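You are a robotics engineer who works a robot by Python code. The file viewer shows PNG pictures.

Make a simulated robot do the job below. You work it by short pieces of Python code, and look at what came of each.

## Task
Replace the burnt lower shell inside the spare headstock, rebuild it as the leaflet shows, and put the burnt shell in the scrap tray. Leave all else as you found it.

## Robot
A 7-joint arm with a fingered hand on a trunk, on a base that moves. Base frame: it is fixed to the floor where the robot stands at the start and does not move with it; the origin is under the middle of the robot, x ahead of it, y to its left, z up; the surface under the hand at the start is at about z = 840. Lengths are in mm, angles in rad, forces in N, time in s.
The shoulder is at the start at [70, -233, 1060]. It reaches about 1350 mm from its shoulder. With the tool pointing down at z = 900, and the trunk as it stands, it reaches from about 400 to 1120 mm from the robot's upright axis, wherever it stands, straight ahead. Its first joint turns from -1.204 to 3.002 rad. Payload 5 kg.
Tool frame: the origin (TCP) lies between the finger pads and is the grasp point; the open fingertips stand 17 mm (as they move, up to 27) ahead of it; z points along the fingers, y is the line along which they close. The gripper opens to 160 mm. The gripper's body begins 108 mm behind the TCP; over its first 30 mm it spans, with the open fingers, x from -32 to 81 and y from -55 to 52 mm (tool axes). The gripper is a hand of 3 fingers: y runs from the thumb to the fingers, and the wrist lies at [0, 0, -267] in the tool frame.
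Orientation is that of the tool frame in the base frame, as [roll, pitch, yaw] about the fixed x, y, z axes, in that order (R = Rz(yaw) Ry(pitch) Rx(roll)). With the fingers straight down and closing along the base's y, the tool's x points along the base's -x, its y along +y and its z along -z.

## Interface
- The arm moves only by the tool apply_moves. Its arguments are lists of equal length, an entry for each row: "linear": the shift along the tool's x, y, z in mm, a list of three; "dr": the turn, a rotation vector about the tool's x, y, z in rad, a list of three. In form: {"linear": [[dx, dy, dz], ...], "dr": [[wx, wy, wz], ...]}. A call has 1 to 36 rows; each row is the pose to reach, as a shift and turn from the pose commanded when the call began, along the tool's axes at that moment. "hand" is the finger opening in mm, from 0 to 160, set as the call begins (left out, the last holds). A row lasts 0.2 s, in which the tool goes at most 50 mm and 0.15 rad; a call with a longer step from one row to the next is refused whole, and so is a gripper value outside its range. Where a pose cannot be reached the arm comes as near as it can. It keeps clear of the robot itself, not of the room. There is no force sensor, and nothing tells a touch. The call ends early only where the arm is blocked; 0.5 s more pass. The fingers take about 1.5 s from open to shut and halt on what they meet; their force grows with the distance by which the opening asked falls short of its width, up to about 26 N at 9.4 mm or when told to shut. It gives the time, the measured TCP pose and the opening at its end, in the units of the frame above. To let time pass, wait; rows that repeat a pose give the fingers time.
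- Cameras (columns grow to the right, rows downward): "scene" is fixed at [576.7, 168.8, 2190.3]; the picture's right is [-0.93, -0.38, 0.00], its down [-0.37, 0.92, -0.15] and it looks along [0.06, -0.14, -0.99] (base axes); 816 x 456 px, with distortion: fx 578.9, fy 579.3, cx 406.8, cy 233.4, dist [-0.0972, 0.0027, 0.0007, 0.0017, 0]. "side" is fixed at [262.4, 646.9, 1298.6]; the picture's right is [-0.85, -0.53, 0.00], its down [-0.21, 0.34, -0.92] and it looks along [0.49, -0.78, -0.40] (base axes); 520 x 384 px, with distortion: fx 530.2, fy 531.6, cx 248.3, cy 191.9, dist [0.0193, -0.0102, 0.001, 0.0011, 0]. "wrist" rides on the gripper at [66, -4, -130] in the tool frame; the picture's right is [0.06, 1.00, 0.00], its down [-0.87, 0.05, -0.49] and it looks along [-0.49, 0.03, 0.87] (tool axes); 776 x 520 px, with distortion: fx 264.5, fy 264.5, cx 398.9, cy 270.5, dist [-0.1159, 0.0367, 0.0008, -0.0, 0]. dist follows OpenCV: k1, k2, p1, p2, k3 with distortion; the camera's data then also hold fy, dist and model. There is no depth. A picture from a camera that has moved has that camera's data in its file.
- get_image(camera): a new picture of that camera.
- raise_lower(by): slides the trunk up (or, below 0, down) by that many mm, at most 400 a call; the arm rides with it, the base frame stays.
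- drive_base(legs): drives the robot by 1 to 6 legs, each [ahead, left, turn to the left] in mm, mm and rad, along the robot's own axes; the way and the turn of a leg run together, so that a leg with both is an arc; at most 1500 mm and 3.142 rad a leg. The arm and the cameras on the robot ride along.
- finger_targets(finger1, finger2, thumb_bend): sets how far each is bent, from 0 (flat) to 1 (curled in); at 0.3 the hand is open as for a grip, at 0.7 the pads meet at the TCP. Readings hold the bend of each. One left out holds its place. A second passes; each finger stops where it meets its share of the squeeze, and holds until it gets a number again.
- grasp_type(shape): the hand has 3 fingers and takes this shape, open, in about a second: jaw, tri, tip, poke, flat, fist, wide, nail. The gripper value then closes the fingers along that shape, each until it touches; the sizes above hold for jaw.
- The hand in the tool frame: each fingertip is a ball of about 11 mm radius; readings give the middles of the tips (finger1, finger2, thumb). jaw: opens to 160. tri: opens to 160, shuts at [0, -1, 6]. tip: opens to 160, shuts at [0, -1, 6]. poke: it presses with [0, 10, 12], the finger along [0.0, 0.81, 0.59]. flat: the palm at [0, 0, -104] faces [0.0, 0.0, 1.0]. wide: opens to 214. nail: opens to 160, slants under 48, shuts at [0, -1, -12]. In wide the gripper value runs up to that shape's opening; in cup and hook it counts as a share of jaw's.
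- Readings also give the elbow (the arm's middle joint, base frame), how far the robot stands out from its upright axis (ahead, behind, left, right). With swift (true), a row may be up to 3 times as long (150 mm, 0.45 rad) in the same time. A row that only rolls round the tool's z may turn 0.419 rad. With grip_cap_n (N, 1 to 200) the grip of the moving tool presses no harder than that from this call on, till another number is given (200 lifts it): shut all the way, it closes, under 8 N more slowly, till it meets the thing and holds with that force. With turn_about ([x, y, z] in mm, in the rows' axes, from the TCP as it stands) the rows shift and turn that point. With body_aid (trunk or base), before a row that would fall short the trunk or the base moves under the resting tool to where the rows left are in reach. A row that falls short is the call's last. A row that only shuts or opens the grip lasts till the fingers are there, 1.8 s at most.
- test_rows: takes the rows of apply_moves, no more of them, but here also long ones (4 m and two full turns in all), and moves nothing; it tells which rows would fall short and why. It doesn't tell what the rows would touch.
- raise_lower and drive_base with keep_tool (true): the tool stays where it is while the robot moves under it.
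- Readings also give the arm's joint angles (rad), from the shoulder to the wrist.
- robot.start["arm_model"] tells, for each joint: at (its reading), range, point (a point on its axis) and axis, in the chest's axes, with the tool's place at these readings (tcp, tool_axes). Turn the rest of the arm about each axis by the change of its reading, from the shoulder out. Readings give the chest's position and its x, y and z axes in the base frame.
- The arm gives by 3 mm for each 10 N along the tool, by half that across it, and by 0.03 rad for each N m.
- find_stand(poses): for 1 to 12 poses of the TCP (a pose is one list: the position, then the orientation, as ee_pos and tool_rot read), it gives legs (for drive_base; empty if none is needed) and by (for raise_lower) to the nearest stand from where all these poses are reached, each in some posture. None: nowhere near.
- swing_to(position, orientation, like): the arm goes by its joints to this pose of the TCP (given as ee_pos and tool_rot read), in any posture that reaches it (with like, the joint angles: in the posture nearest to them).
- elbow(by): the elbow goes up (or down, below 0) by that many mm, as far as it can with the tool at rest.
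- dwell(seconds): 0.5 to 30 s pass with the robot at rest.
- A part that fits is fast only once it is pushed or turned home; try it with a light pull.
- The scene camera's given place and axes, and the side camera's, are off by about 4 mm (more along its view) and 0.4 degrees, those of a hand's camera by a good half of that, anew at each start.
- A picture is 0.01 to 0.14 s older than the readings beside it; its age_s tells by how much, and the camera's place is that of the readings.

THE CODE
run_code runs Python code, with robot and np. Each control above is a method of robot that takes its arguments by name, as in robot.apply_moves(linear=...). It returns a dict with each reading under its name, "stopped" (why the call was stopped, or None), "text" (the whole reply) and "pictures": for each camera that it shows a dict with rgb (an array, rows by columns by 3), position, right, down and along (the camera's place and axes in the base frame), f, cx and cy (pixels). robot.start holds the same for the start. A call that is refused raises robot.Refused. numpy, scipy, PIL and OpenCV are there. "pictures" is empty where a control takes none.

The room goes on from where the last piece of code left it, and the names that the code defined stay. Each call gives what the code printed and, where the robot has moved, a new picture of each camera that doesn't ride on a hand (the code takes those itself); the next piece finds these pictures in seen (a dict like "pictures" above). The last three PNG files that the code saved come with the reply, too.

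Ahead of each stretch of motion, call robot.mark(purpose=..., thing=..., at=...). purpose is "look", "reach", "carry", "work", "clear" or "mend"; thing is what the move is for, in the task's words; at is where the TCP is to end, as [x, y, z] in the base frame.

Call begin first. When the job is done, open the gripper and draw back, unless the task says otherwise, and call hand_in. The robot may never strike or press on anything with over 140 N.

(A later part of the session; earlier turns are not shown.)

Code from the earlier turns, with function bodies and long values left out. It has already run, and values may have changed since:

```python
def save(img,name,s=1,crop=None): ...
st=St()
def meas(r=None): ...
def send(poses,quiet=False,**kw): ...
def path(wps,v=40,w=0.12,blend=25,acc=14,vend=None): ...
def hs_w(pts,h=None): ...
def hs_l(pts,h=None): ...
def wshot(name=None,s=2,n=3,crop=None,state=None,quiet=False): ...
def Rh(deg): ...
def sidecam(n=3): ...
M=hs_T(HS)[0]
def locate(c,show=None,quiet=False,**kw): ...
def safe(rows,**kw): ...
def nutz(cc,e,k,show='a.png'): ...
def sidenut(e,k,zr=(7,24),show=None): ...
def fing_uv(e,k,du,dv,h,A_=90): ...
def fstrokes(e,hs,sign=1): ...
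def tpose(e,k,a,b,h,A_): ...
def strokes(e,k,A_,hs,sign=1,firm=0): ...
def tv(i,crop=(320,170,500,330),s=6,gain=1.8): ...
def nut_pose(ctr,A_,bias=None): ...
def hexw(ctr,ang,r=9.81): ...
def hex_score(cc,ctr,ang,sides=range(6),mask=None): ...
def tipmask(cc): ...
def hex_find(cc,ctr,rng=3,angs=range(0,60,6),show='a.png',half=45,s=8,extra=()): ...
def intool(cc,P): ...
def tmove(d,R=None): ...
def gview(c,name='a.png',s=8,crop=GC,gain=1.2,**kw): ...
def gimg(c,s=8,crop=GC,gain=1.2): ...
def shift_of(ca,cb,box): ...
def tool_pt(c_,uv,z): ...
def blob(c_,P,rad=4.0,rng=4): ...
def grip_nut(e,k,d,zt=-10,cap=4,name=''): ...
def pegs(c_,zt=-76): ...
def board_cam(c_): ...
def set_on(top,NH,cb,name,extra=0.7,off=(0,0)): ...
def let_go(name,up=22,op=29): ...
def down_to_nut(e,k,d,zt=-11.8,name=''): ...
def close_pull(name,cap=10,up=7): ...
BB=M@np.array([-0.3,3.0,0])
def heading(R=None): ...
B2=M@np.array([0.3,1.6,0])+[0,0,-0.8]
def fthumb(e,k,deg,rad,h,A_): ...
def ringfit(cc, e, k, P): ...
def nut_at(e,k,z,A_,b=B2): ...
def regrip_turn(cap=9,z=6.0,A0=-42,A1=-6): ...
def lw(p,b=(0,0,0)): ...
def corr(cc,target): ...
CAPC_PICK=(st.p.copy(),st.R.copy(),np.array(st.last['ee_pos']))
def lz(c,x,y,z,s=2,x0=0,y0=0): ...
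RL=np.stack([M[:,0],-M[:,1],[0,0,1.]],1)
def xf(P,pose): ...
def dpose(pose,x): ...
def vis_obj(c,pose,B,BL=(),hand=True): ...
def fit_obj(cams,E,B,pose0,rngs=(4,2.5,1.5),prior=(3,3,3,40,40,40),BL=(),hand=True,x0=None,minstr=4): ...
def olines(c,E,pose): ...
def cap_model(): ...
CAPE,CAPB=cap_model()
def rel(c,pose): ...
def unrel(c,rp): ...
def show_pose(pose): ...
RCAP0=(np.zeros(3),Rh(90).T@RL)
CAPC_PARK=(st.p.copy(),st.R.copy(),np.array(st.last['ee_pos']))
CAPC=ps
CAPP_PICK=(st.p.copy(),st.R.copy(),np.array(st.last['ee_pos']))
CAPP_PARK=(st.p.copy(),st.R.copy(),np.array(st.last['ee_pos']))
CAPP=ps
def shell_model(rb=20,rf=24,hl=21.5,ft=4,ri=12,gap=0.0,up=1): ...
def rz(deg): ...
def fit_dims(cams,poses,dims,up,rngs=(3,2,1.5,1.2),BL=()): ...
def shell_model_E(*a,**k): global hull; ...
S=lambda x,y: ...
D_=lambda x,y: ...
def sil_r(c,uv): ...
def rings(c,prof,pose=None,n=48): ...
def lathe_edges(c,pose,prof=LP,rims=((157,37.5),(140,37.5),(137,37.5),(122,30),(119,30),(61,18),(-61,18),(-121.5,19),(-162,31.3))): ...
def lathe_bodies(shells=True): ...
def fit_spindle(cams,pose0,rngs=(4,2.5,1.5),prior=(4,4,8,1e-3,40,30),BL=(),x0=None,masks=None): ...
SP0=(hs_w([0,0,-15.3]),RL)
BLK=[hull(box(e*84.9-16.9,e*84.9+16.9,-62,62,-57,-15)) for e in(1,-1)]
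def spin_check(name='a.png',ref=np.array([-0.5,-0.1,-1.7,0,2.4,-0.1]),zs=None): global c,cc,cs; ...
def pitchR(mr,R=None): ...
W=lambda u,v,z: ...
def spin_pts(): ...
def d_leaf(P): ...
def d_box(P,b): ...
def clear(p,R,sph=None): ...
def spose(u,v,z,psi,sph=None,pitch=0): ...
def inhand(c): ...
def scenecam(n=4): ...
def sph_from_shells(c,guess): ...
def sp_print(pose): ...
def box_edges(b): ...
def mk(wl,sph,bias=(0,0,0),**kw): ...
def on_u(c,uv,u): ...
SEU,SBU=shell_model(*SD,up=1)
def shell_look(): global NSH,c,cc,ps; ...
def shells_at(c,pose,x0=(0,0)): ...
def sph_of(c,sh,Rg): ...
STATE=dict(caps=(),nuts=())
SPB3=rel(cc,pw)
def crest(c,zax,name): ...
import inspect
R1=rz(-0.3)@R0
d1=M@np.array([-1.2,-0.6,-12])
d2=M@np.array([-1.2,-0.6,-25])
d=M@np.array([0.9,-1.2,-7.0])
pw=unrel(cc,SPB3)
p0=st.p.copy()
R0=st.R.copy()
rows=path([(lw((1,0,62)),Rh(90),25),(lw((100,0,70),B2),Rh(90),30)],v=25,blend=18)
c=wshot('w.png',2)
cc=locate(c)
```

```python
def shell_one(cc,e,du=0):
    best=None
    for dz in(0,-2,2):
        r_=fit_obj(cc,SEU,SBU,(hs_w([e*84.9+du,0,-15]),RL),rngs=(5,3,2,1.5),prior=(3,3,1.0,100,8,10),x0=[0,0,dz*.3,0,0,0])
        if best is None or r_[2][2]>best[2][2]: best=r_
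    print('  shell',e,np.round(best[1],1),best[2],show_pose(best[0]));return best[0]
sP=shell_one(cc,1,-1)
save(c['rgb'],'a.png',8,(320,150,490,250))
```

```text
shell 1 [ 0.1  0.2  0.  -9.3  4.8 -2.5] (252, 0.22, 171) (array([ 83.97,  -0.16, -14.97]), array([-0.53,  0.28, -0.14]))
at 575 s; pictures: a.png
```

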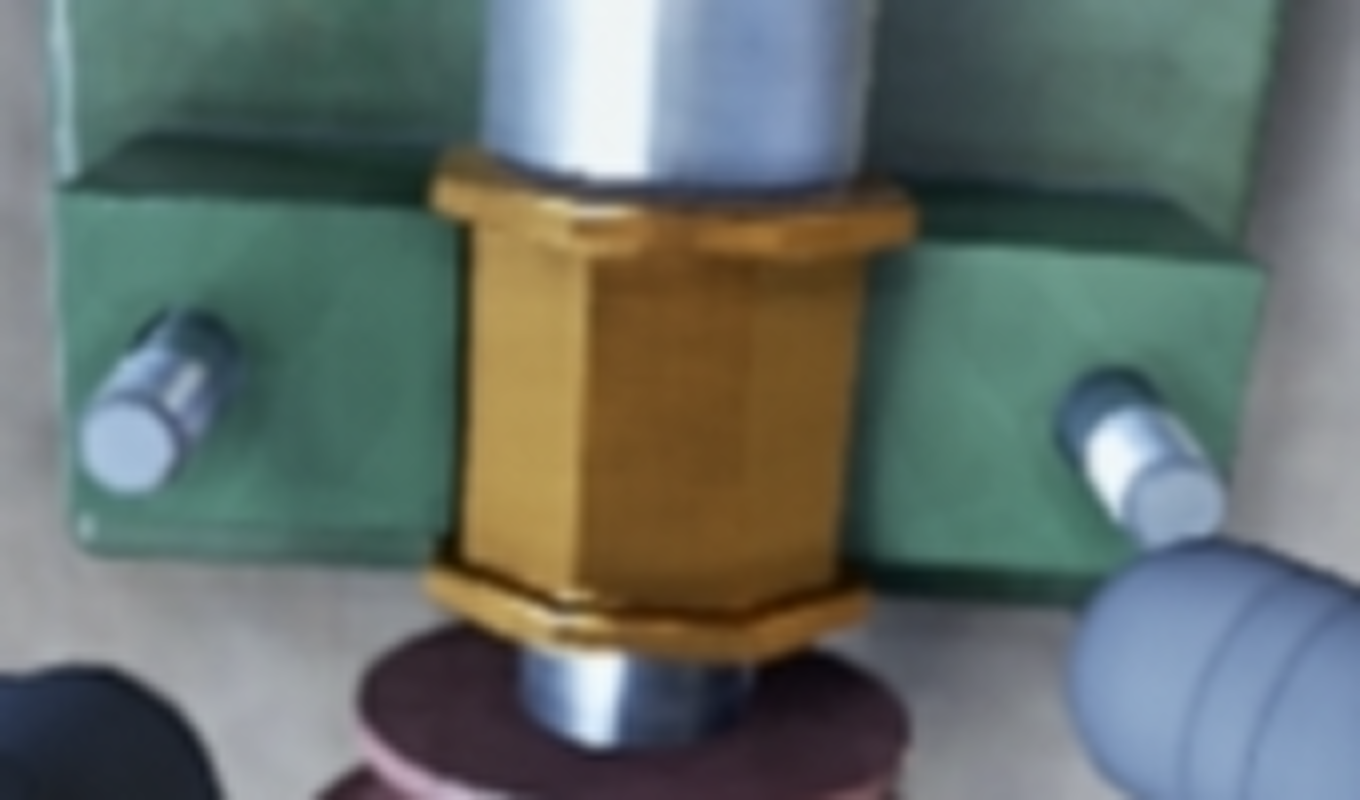

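```python
tgt=hs_l(CAPP_PARK[0])
robot.mark(purpose='reach',thing='pulley-side cap',at=list(map(float,CAPP_PARK[0])))
rows=path([(hs_w([230,-20,68]),Rh(90),45),(hs_w([tgt[0]-4,tgt[1],-5]),Rh(90),40),(hs_w([tgt[0],tgt[1],-42]),Rh(90),20)],v=45,blend=25)
r=safe(rows,hand=146)
c=wshot('w.png',2)
f=fit_obj(c,CAPE,CAPB,CAPP);print(show_pose(f[0]),f[1],f[2])
print(RCAP0)
print('rel',rel(c,f[0]))
```

```text
t 578.2 pos [650.7 521.1 891.1] H [434.74 -52.91 891.1 ] err [ 2.06 -0.84 -1.95] rot err [-4.8  1.7 -1.8] open 146.9 stop None
   tips [[14.9, 83.5, 7.0], [-15.1, 84.0, 7.9], [0.7, -85.2, 4.4]] q [1.712, -0.147, -1.988, 1.531, -1.143, 0.154, 0.328]
pic 210 tcp local [434.9  -48.9  -42.99] off cmd [ 0.85  1.09 -0.99] rot [-3.6  0.9 -2.2]
(array([434.43, -47.79, -69.71]), array([ 0.31, -0.3 , -0.15])) [-1.18 -1.54  1.13 29.78 -8.47  9.76] (323, 0.24, 206)
(array([0., 0., 0.]), array([[-1.,  0.,  0.],
       [ 0.,  1.,  0.],
       [ 0.,  0., -1.]]))
rel (array([ 0.36, -1.12, 26.72]), array([[-1.  , -0.  ,  0.01],
       [-0.  ,  1.  , -0.01],
       [-0.01, -0.01, -1.  ]]))
at 578 s; pictures: scene, side, w.png
```

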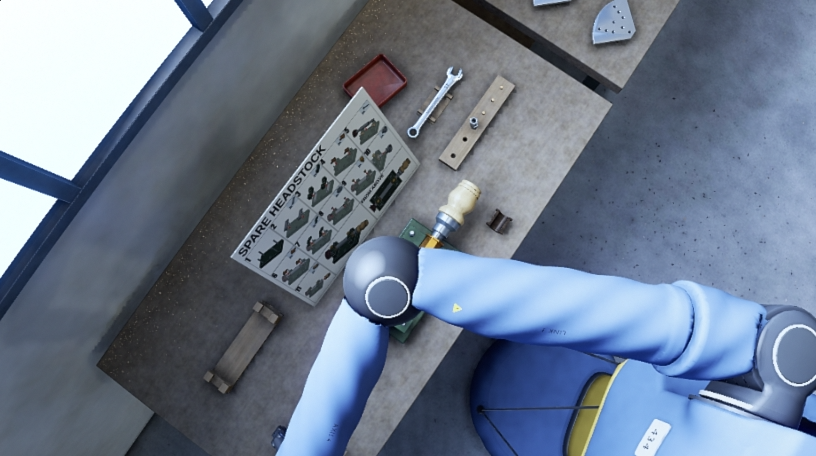

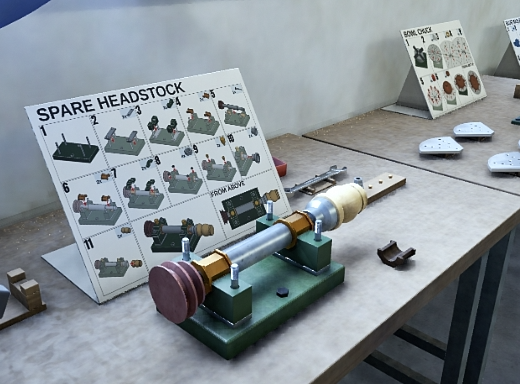

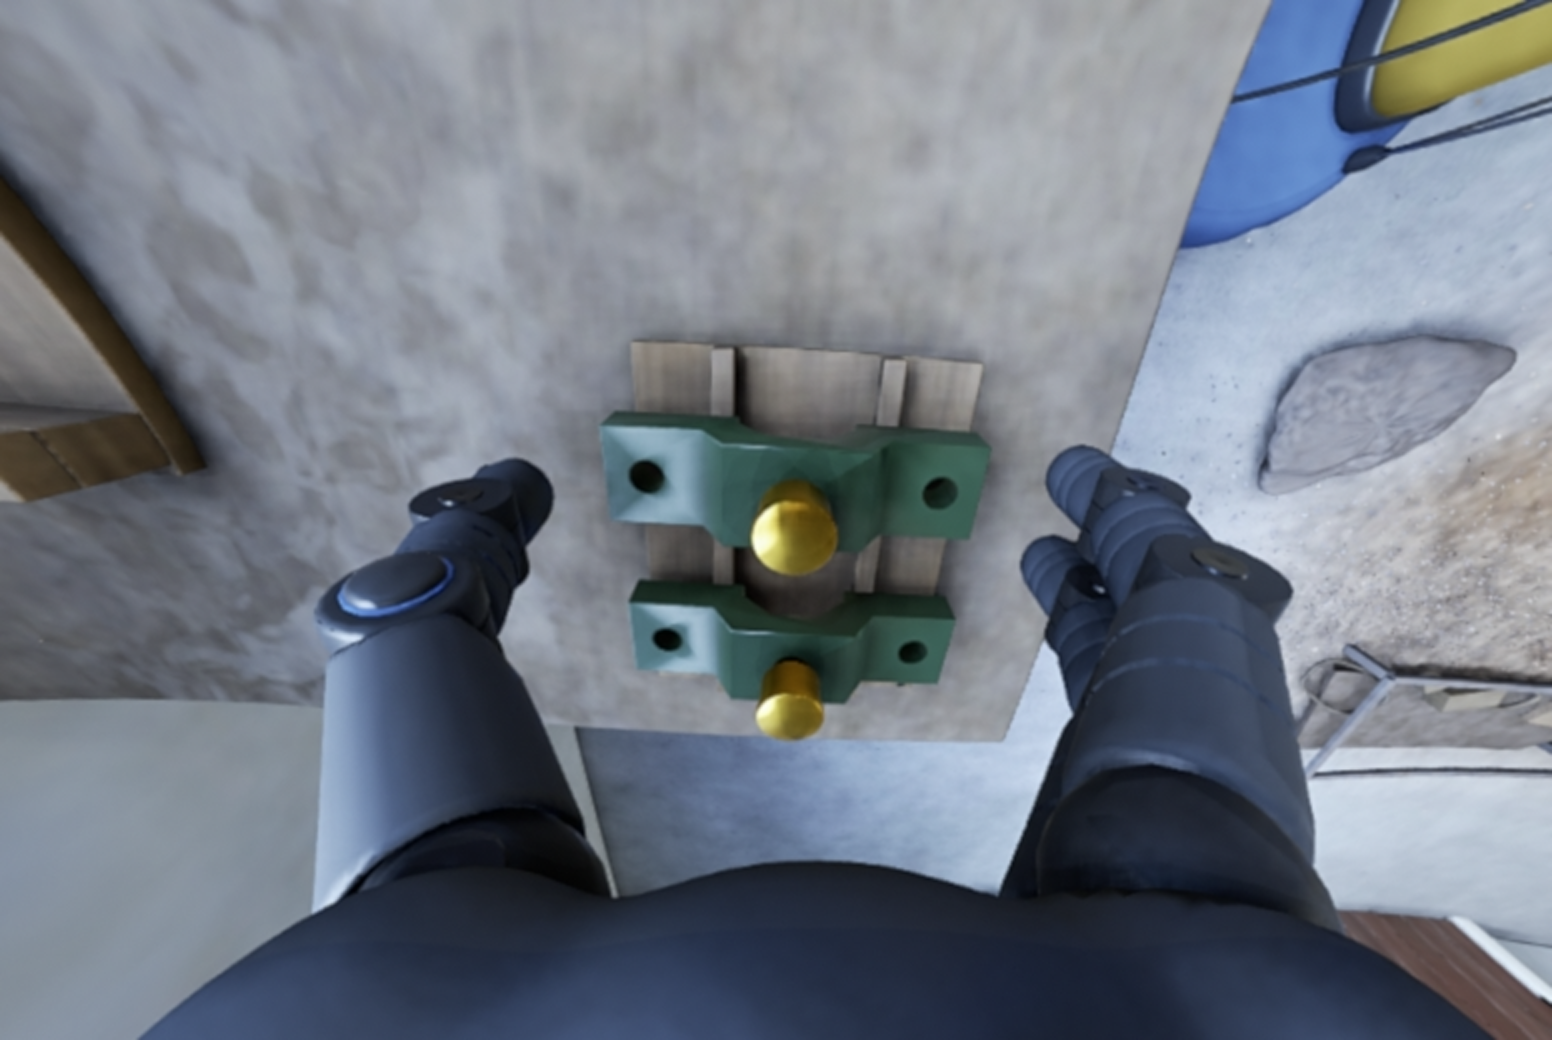

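```python
cs=sidecam()
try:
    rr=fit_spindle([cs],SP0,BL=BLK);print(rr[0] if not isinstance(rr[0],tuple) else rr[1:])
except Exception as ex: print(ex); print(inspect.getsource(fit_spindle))
p1=st.p+c['R']@np.array([0.3,-1.0,27.2])
robot.mark(purpose='reach',thing='pulley-side cap',at=list(map(float,p1)))
r=safe(path([(p1,st.R,12)],v=12,acc=7),hand=138)
r=send([(st.p,st.R)]*4,hand=100,grip_cap_n=200)
c=wshot(None)
f=fit_obj(c,CAPE,CAPB,unrel(c,RCAP0));print(show_pose(f[0]),f[1],f[2]);print('rel',rel(c,f[0]))
save(c['rgb'],'w.png',2)
```

```text
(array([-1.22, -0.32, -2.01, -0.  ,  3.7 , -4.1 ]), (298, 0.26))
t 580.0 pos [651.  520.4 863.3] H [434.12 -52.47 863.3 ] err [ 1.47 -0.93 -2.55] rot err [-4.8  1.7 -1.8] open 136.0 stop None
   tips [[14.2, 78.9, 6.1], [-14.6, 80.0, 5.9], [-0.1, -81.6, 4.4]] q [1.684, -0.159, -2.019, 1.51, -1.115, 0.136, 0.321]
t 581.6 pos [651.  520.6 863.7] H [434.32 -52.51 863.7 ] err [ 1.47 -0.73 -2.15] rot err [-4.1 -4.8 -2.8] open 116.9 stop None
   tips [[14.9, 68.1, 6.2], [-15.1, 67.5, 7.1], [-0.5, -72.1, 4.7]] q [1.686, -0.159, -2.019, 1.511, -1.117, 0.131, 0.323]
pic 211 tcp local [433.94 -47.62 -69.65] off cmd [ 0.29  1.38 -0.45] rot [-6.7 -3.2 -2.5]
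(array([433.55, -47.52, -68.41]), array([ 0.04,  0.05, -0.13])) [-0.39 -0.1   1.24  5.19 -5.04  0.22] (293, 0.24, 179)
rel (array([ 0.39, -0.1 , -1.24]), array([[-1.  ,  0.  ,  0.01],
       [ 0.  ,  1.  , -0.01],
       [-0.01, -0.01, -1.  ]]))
at 582 s; pictures: scene, side, w.png
```

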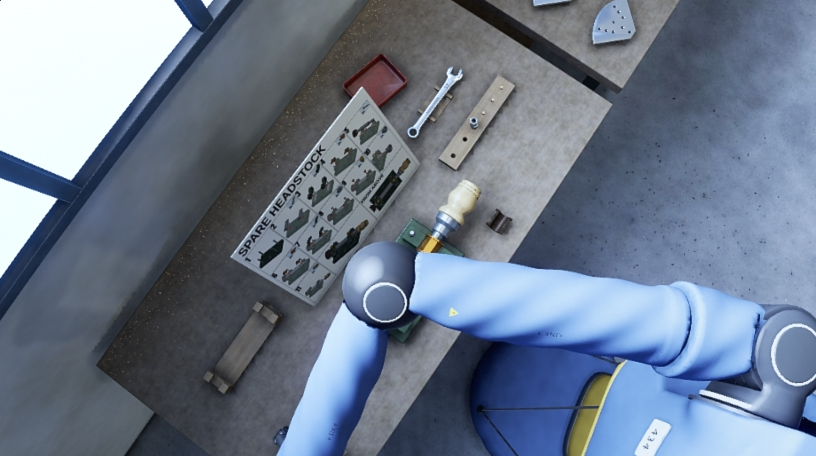

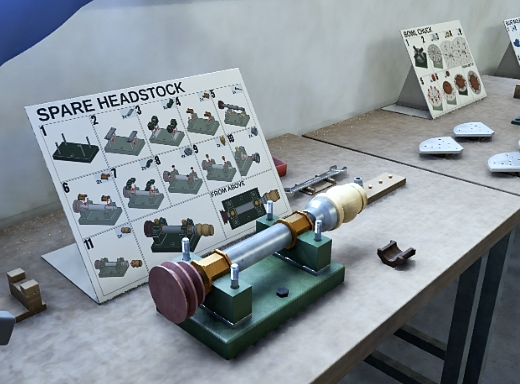

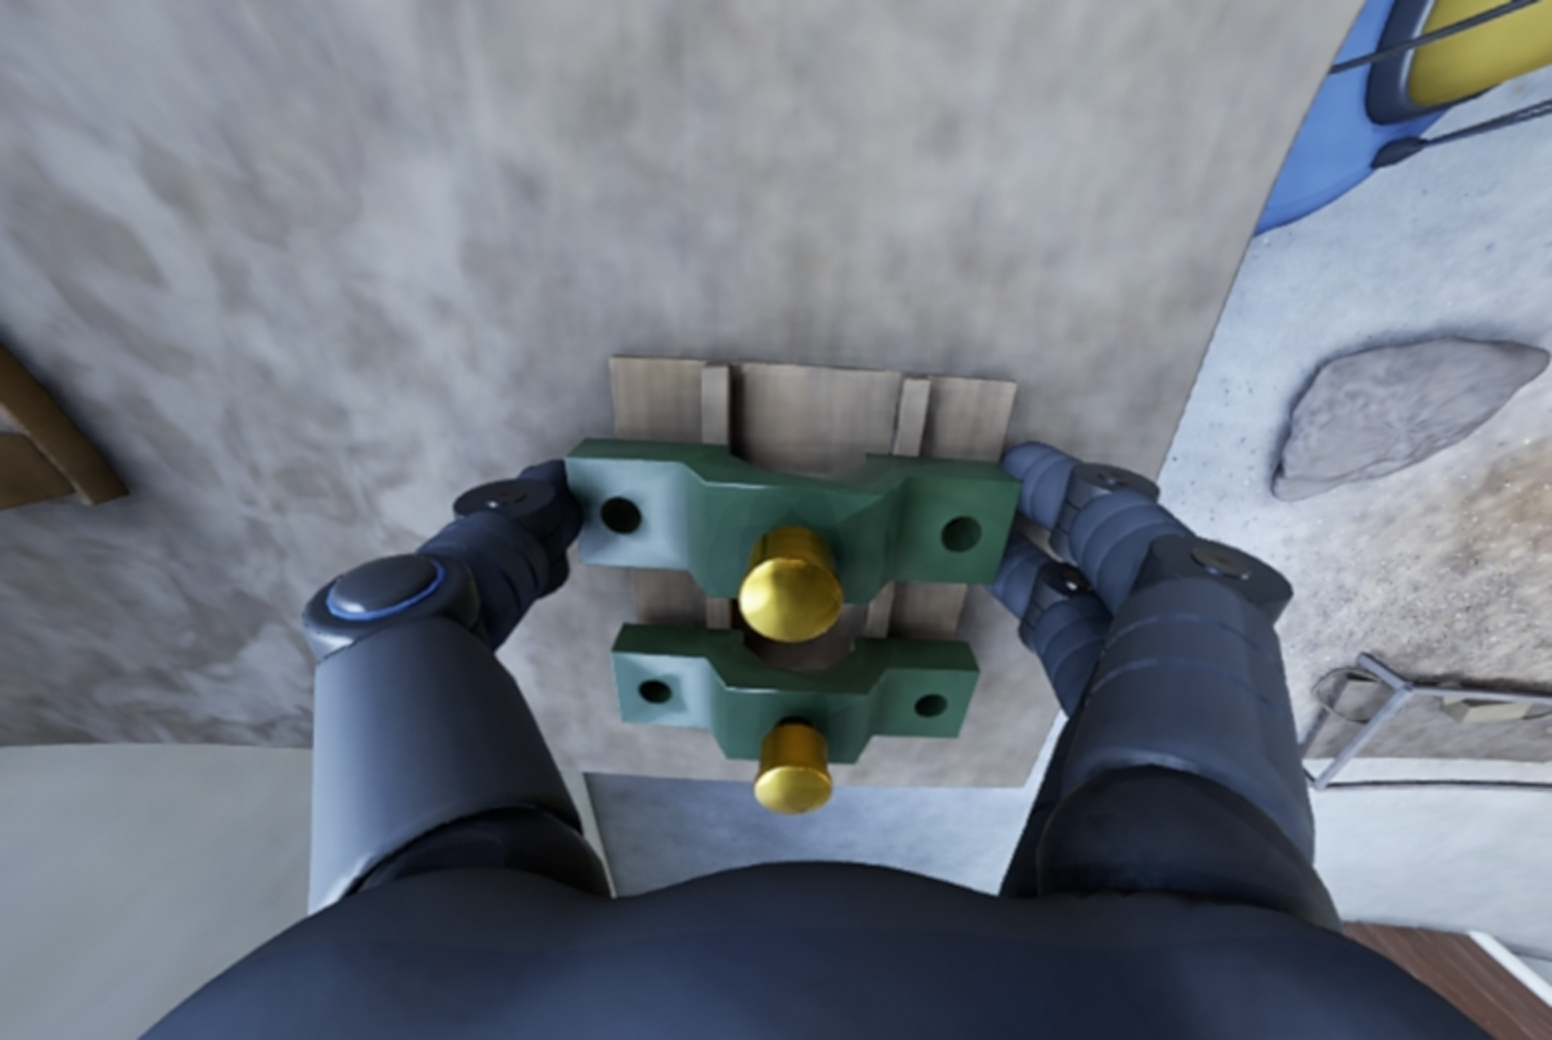

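```python
l0=hs_l(st.p)
robot.mark(purpose='carry',thing='pulley-side cap',at=list(map(float,lw((84.4,0,0),B2))))
rows=path([(hs_w([l0[0],l0[1],-35]),Rh(90),18),(hs_w([380,-42,35]),Rh(90),38),(hs_w([230,-15,66]),Rh(90),42),(lw((92,-0.5,62),B2),Rh(90),30),(lw((84.4,-0.5,50),B2),Rh(90),12),(lw((84.4,-0.5,36),B2),Rh(90),8)],v=40,blend=14)
r=safe(rows)
c=wshot('w.png',2);cc=locate(c)
f=fit_obj(cc,CAPE,CAPB,unrel(cc,RCAP0));print(show_pose(f[0]),f[1],f[2]);CAPH=rel(cc,f[0]);print('rel',CAPH)
```

```text
t 586.0 pos [622.9 168.8 969.9] H [ 84.87  -3.11 969.9 ] err [ 1.29  0.58 -1.95] rot err [-2.6  2.2 -1.8] open 116.8 stop None
   tips [[14.9, 68.1, 6.2], [-15.1, 67.5, 7.1], [-0.5, -72.1, 4.7]] q [1.88, 0.476, -2.049, 2.089, -1.157, 0.075, 0.209]
pic 212 tcp local [83.08  2.19 34.63] off cmd [ 0.31  2.63 -2.17] rot [-3.4  0.5 -2.2]
  fit: tcp shift [0.06 0.34 1.67] rot [ 0.32 -0.24  0.52] n 102 md 0.19
(array([82.97,  2.31, 36.72]), array([ 0.83, -0.08,  0.09])) [-0.17  0.22  0.42 14.92 -4.43  3.23] (303, 0.31, 177)
rel (array([ 0.17,  0.22, -0.42]), array([[-1.  ,  0.  ,  0.  ],
       [ 0.  ,  1.  , -0.01],
       [-0.  , -0.01, -1.  ]]))
at 586 s; pictures: scene, side, w.png
```

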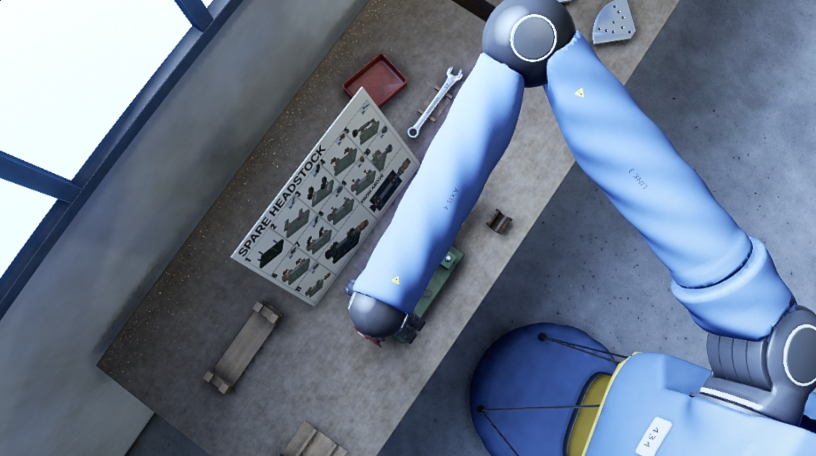

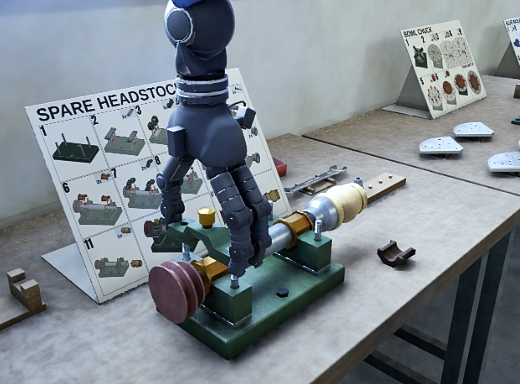

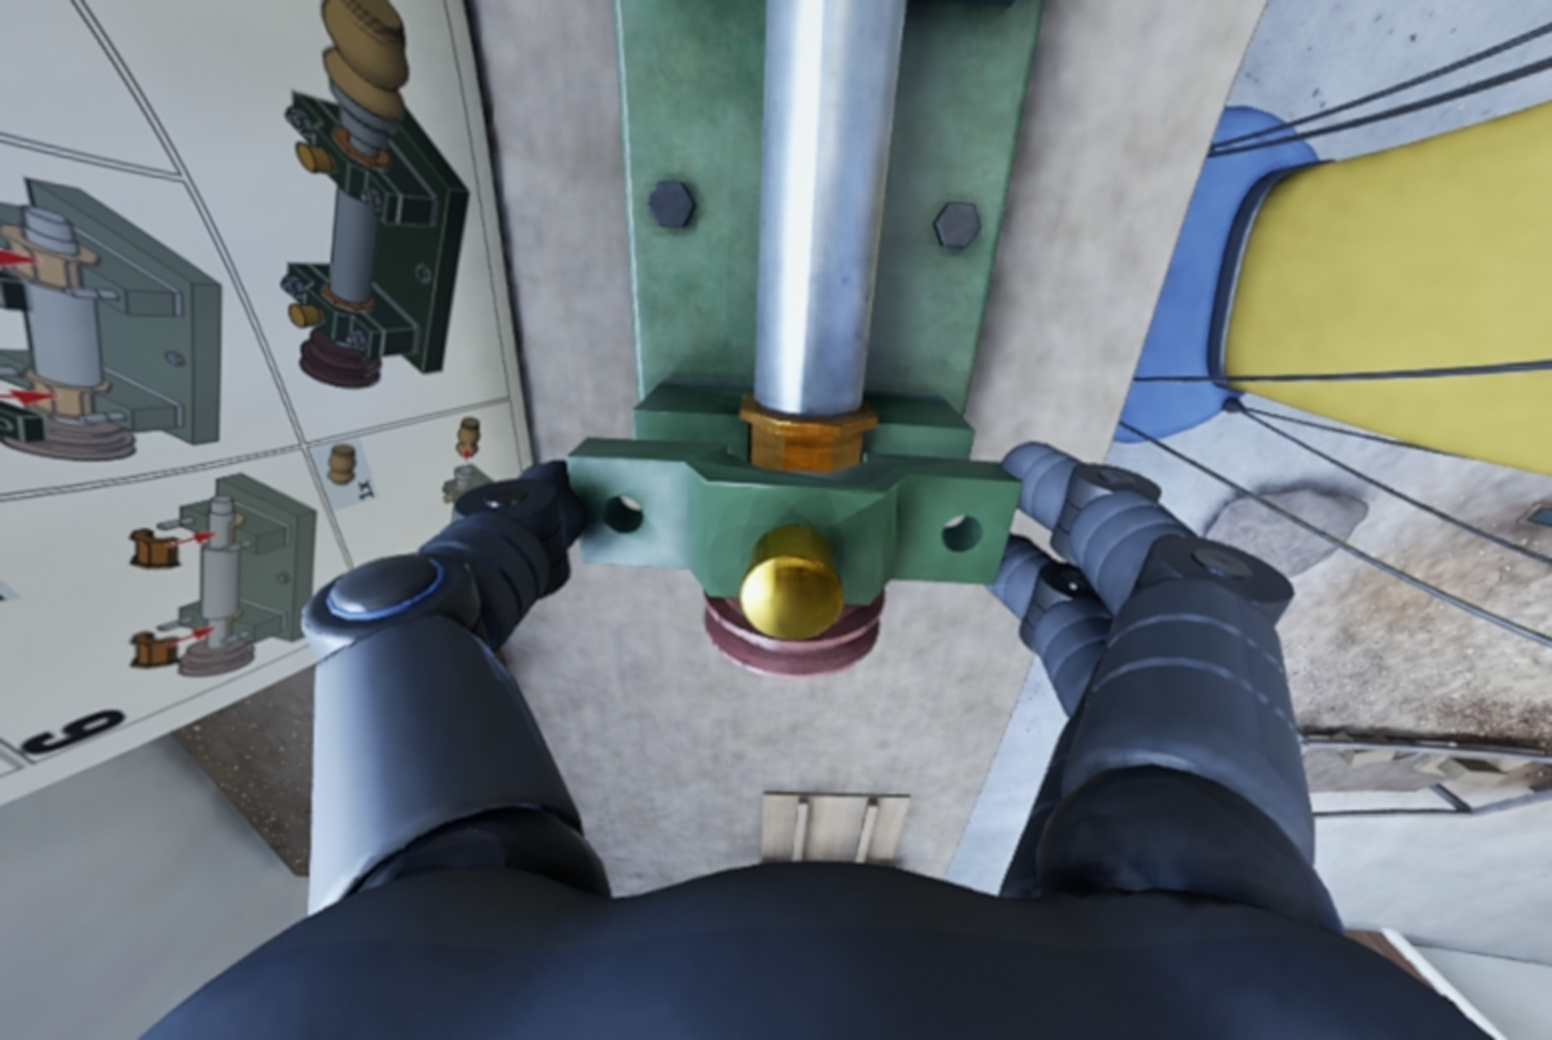

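```python
print(B2,BB)
p1=st.p+M@np.array([1.8,-2.3,-3.8])
robot.mark(purpose='carry',thing='pulley-side cap',at=list(map(float,lw((84.4,0,0),B2))))
r=safe([(st.p+(p1-st.p)*0.6,st.R),(p1,st.R)])
c=wshot('w.png',2);cc=locate(c)
f=fit_obj(cc,CAPE,CAPB,unrel(cc,CAPH));print(show_pose(f[0]),f[1],f[2]);print('rel',rel(cc,f[0]))
```

```text
[ 1.63 -0.05 -0.8 ] [ 2.87 -0.94  0.  ]
t 586.8 pos [620.5 170.3 965.9] H [ 85.81  -5.78 965.9 ] err [ 0.75 -0.17 -2.15] rot err [-2.8  1.2 -1.8] open 116.8 stop None
   tips [[14.9, 68.1, 6.2], [-15.1, 67.5, 7.1], [-0.5, -72.1, 4.7]] q [1.874, 0.473, -2.049, 2.091, -1.155, 0.07, 0.213]
pic 213 tcp local [85.08 -0.3  32.07] off cmd [ 0.51  2.45 -0.93] rot [-2.7  1.  -3.3]
  fit: tcp shift [-0.1   0.79  1.64] rot [-0.08 -0.84  1.32] n 104 md 0.19
(array([84.62,  0.44, 34.56]), array([ 0.71, -0.03,  0.01])) [-0.19 -0.17  0.43 -2.19  1.15 -1.  ] (296, 0.37, 157)
rel (array([ 0.36,  0.04, -0.85]), array([[-1.  ,  0.  ,  0.  ],
       [ 0.  ,  1.  , -0.01],
       [-0.  , -0.01, -1.  ]]))
at 587 s; pictures: scene, side, w.png
```

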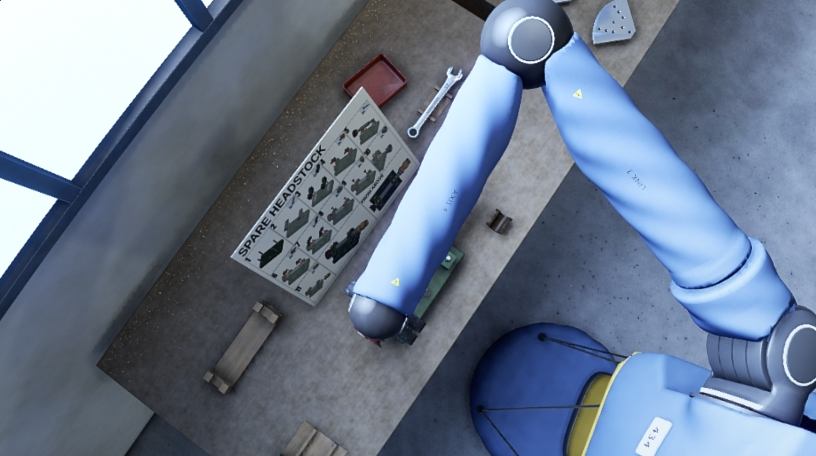

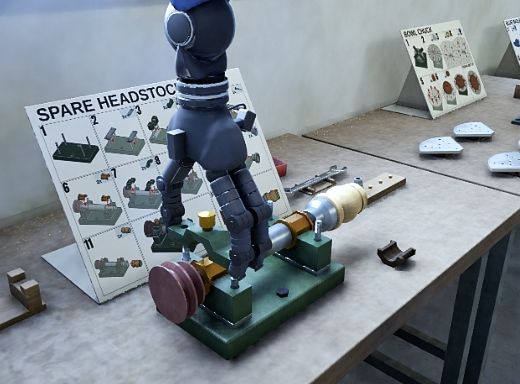

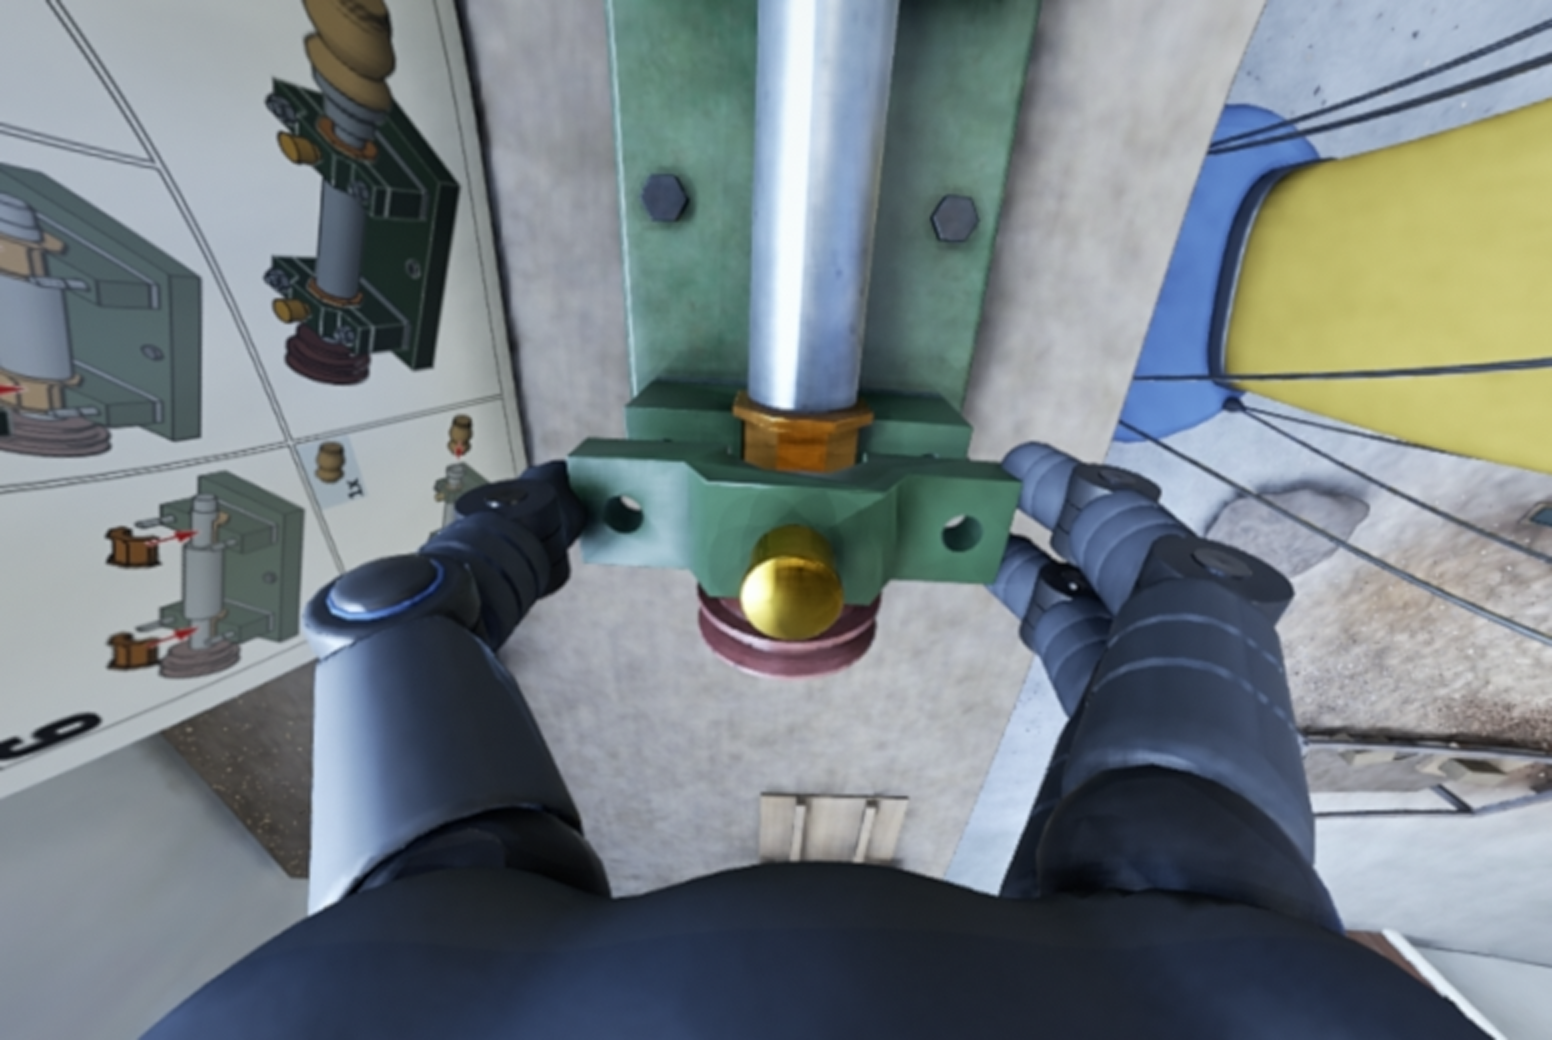

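```python
p0=st.p.copy()
r=safe(path([(p0+M@np.array([0,-0.4,-9]),st.R,3)],v=3,acc=3))
e_=hs_l(meas()[0])-hs_l(st.p);print('ee-cmd',e_)
c=wshot(None);cc=locate(c)
f=fit_obj(cc,CAPE,CAPB,unrel(cc,CAPH));print(show_pose(f[0]),f[1],f[2]);print('rel',rel(cc,f[0]))
zc=hs_l(f[0][0])[2]
if zc<27.5 and e_[2]<0:
    r=safe(path([(st.p+M@np.array([-0.2,0,-13]),st.R,5)],v=5,acc=4))
    e_=hs_l(meas()[0])-hs_l(st.p);print('ee-cmd',e_)
    c=wshot(None);cc=locate(c)
    f=fit_obj(cc,CAPE,CAPB,unrel(cc,CAPH));print(show_pose(f[0]),f[1],f[2]);print('rel',rel(cc,f[0]))
save(c['rgb'],'w.png',3,(220,130,570,350))
```

```text
t 588.5 pos [618.6 170.5 958.1] H [ 85.59  -7.68 958.1 ] err [-0.76 -0.05 -0.95] rot err [-2.8  1.2 -1.8] open 116.8 stop None
   tips [[14.9, 68.1, 6.2], [-15.1, 67.5, 7.1], [-0.5, -72.1, 4.7]] q [1.862, 0.471, -2.053, 2.089, -1.152, 0.056, 0.215]
ee-cmd [-0.22 -0.73 -0.95]
pic 214 tcp local [85.17 -1.67 23.36] off cmd [ 0.6   1.48 -0.64] rot [-2.8  1.3 -3.6]
  fit: tcp shift [0.01 0.89 1.62] rot [ 0.33 -0.95  1.26] n 109 md 0.2
(array([84.77, -0.93, 25.96]), array([ 0.47, -0.05, -0.13])) [-0.25 -0.06  0.56 -6.59  1.12 -3.12] (293, 0.35, 160)
rel (array([ 0.42,  0.15, -0.98]), array([[-1.  ,  0.  ,  0.  ],
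       [ 0.  ,  1.  , -0.01],
       [-0.  , -0.01, -1.  ]]))
t 589.6 pos [618.8 169.6 945. ] H [ 84.75  -7.28 945.  ] err [-0.51 -0.76 -1.05] rot err [-2.6  2.2 -1.8] open 116.8 stop None
   tips [[14.9, 68.1, 6.2], [-15.1, 67.5, 7.1], [-0.5, -72.1, 4.7]] q [1.841, 0.469, -2.059, 2.084, -1.145, 0.035, 0.209]
ee-cmd [-0.85 -0.34 -1.05]
pic 215 tcp local [84.58 -3.62  9.23] off cmd [ 0.21 -0.47 -1.77] rot [-3.4  0.2 -1. ]
  fit: tcp shift [-0.23  2.25  2.7 ] rot [-0.46 -1.57 -1.17] n 110 md 0.29
(array([83.92, -1.48, 13.18]), array([ 0.02, -0.39, -0.  ])) [ -0.27  -0.1    0.83 -12.35  -5.85  -1.04] (303, 0.29, 181)
rel (array([ 0.44,  0.1 , -1.25]), array([[-1.  ,  0.  ,  0.01],
       [ 0.  ,  1.  , -0.  ],
       [-0.01, -0.  , -1.  ]]))
at 590 s; pictures: scene, side, w.png
```

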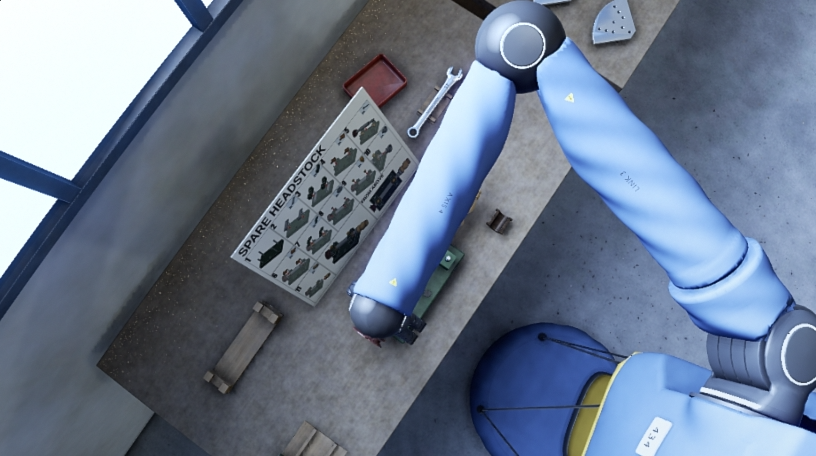

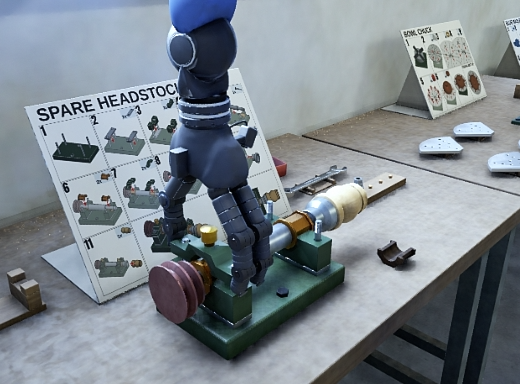

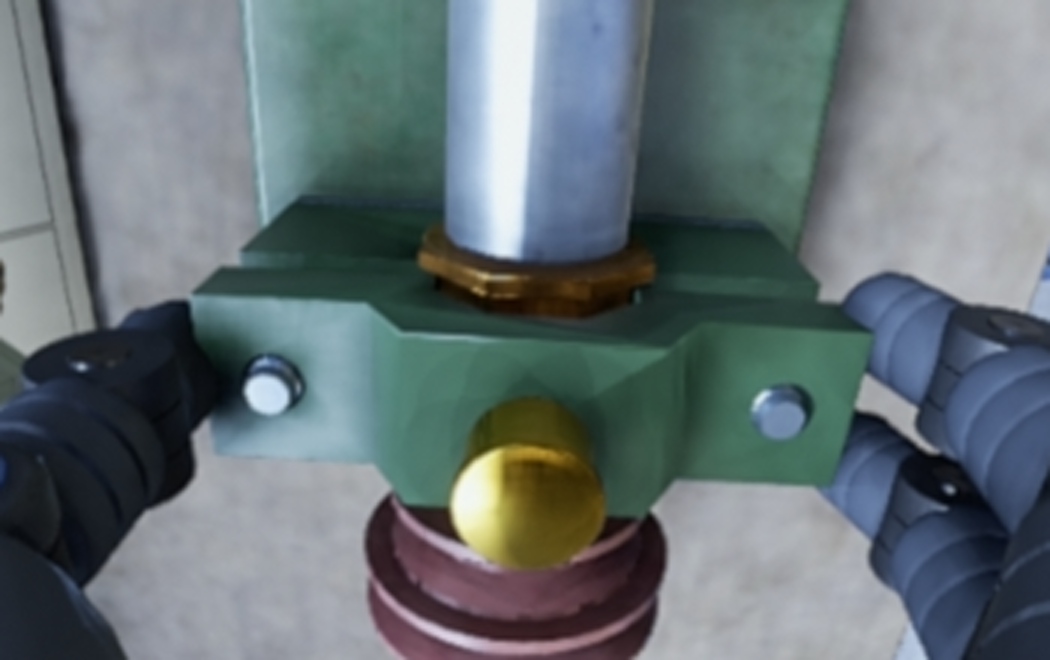

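```python
p0=st.p.copy()
r=safe(path([(p0+M@np.array([0.3,1.0,-5]),st.R,3),(p0+M@np.array([0.8,1.2,-12.5]),st.R,3)],v=3,acc=3,blend=1))
e_=hs_l(meas()[0])-hs_l(st.p);print('ee-cmd',e_, 'ee',hs_l(meas()[0]),'pick',hs_l(CAPP_PICK[2]))
c=wshot(None);cc=locate(c)
f=fit_obj(cc,CAPE,CAPB,unrel(cc,CAPH));print(show_pose(f[0]),f[1],f[2]);print('rel',rel(cc,f[0]))
save(c['rgb'],'w.png',3,(220,130,570,350))
cs=sidecam();save(cs['rgb'],'s.png',7,(140,200,300,330))
```

```text
t 590.8 pos [621.  170.6 933.3] H [ 86.21  -5.36 933.3 ] err [ 0.34 -0.28 -0.25] rot err [-2.8  1.2 -1.8] open 116.8 stop None
   tips [[14.5, 68.4, 6.3], [-14.9, 69.0, 8.0], [-0.5, -72.1, 4.7]] q [1.833, 0.464, -2.072, 2.073, -1.134, 0.024, 0.202]
ee-cmd [-0.2   0.4  -0.25] ee [84.97 -1.55 -1.75] pick [85.07 -1.57 -1.55]
pic 216 tcp local [84.75 -1.57 -0.82] off cmd [-0.43  0.38  0.68] rot [-4.   0.7 -0.8]
  fit: tcp shift [ 0.27  0.97 -0.29] rot [ 0.31 -0.99 -0.82] n 112 md 0.19
(array([84.86, -0.88, -0.16]), array([ 0.12, -0.53, -0.03])) [  0.01   0.07   0.51 -11.81  -8.45  -2.07] (298, 0.26, 183)
rel (array([ 0.16,  0.28, -0.94]), array([[-1.  ,  0.  ,  0.01],
       [ 0.  ,  1.  , -0.  ],
       [-0.01, -0.  , -1.  ]]))
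at 591 s; pictures: scene, side, w.png, s.png
```

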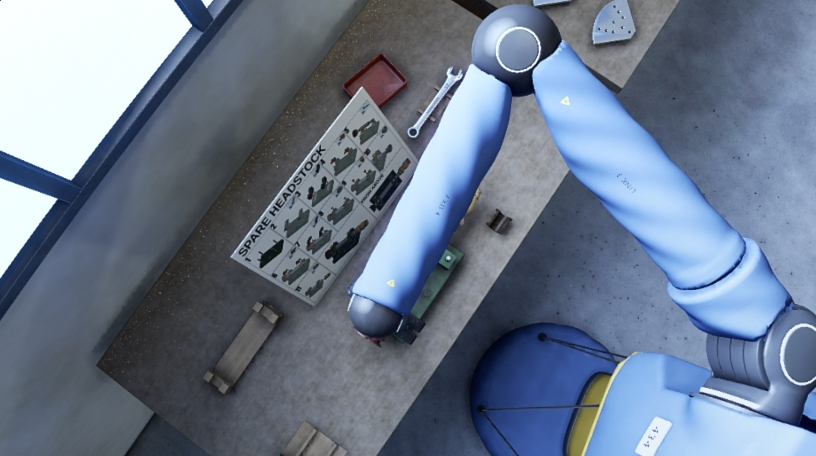

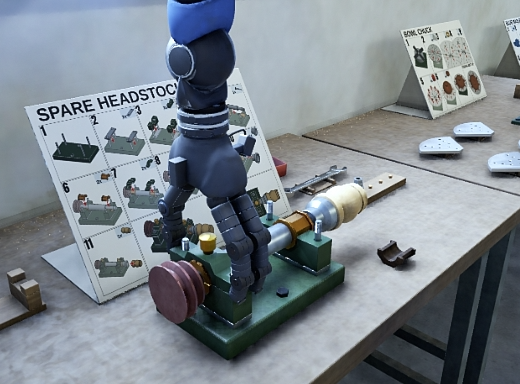

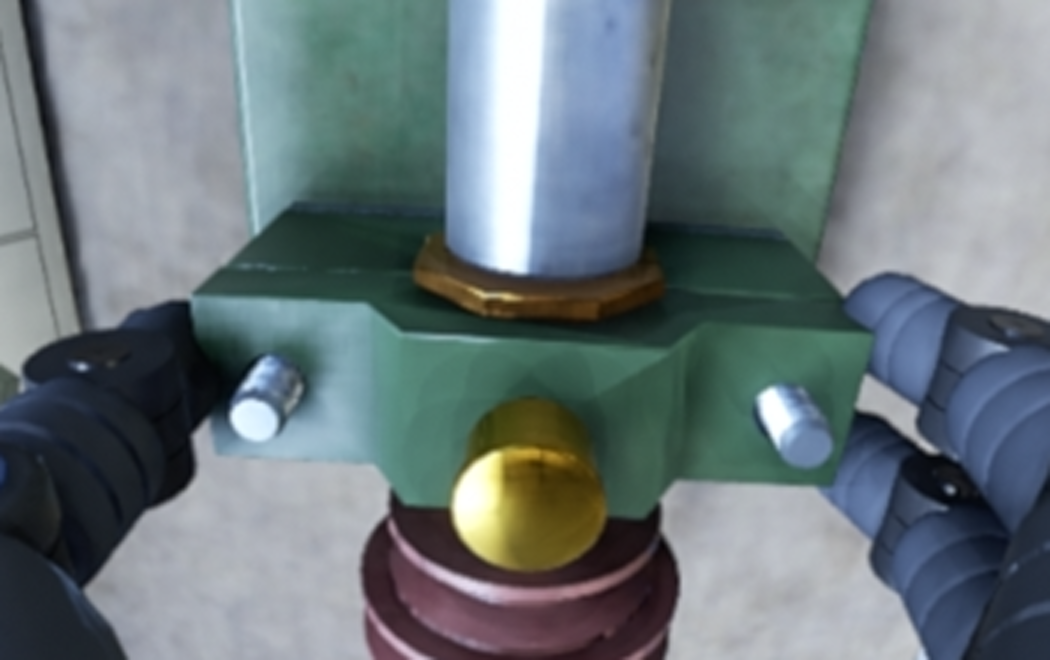

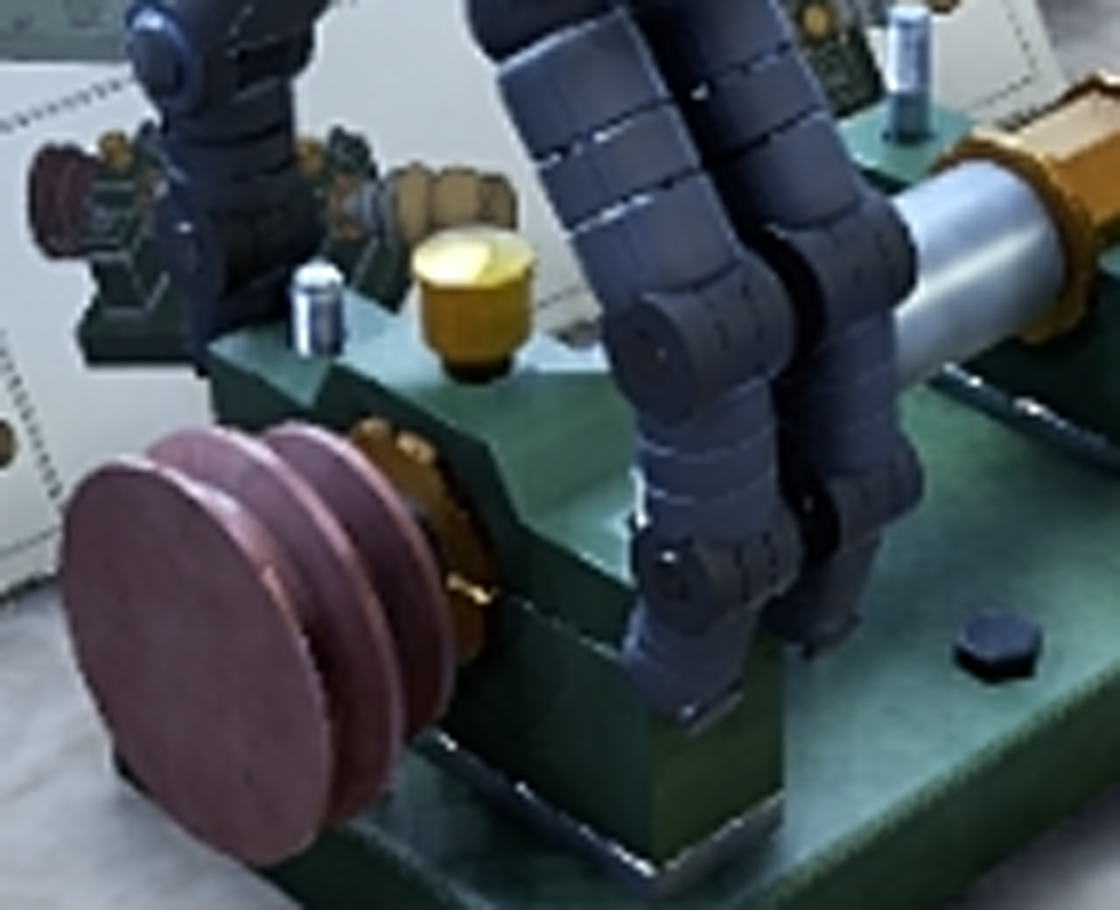

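```python
STATE['caps']=(1,)
robot.mark(purpose='clear',thing='pulley-side cap',at=list(map(float,st.p+[0,0,60])))
r=send([(st.p,st.R)]*2,hand=146)
l0=hs_l(st.p);tgt=hs_l(CAPC_PARK[0])
robot.mark(purpose='reach',thing='chuck-side cap',at=list(map(float,CAPC_PARK[0])))
rows=path([(hs_w([l0[0],l0[1],34]),Rh(90),25),(hs_w([150,-5,66]),Rh(90),40),(hs_w([260,-20,66]),Rh(90),45),(hs_w([tgt[0]-6,tgt[1],-5]),Rh(90),45),(hs_w([tgt[0]-1,tgt[1],-42]),Rh(90),20)],v=45,blend=18)
r=safe(rows)
c=wshot('w.png',2)
f=fit_obj(c,CAPE,CAPB,CAPC);print(show_pose(f[0]),f[1],f[2])
rl=rel(c,f[0]);print('rel',rl)
```

```text
t 592.4 pos [621.  171.  931.4] H [ 86.6   -5.44 931.4 ] err [ 0.34  0.12 -2.15] rot err [-2.8  1.2 -1.8] open 146.8 stop None
   tips [[15.4, 84.4, 6.2], [-14.2, 83.6, 6.8], [0.0, -85.1, 6.0]] q [1.829, 0.463, -2.072, 2.072, -1.133, 0.023, 0.202]
t 596.4 pos [663.2 588.2 890.1] H [502.95 -55.37 890.1 ] err [ 0.17  0.82 -2.95] rot err [-4.8  1.7 -1.8] open 146.8 stop None
   tips [[15.4, 84.4, 6.2], [-14.2, 83.6, 6.8], [0.0, -85.1, 6.0]] q [1.698, -0.269, -1.993, 1.354, -1.154, 0.211, 0.286]
pic 217 tcp local [502.37 -49.24 -45.1 ] off cmd [ 1.32  0.75 -3.1 ] rot [-3.8  0.6 -2.4]
(array([501.59, -49.44, -70.2 ]), array([-0.3 , -0.22, -0.8 ])) [  0.78  -1.37   0.36  -7.43 -20.18  -5.21] (307, 0.26, 191)
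rel (array([ 0.68,  0.2 , 25.1 ]), array([[-1.  , -0.01,  0.01],
       [-0.01,  1.  ,  0.01],
       [-0.01,  0.  , -1.  ]]))
at 596 s; pictures: scene, side, w.png
```

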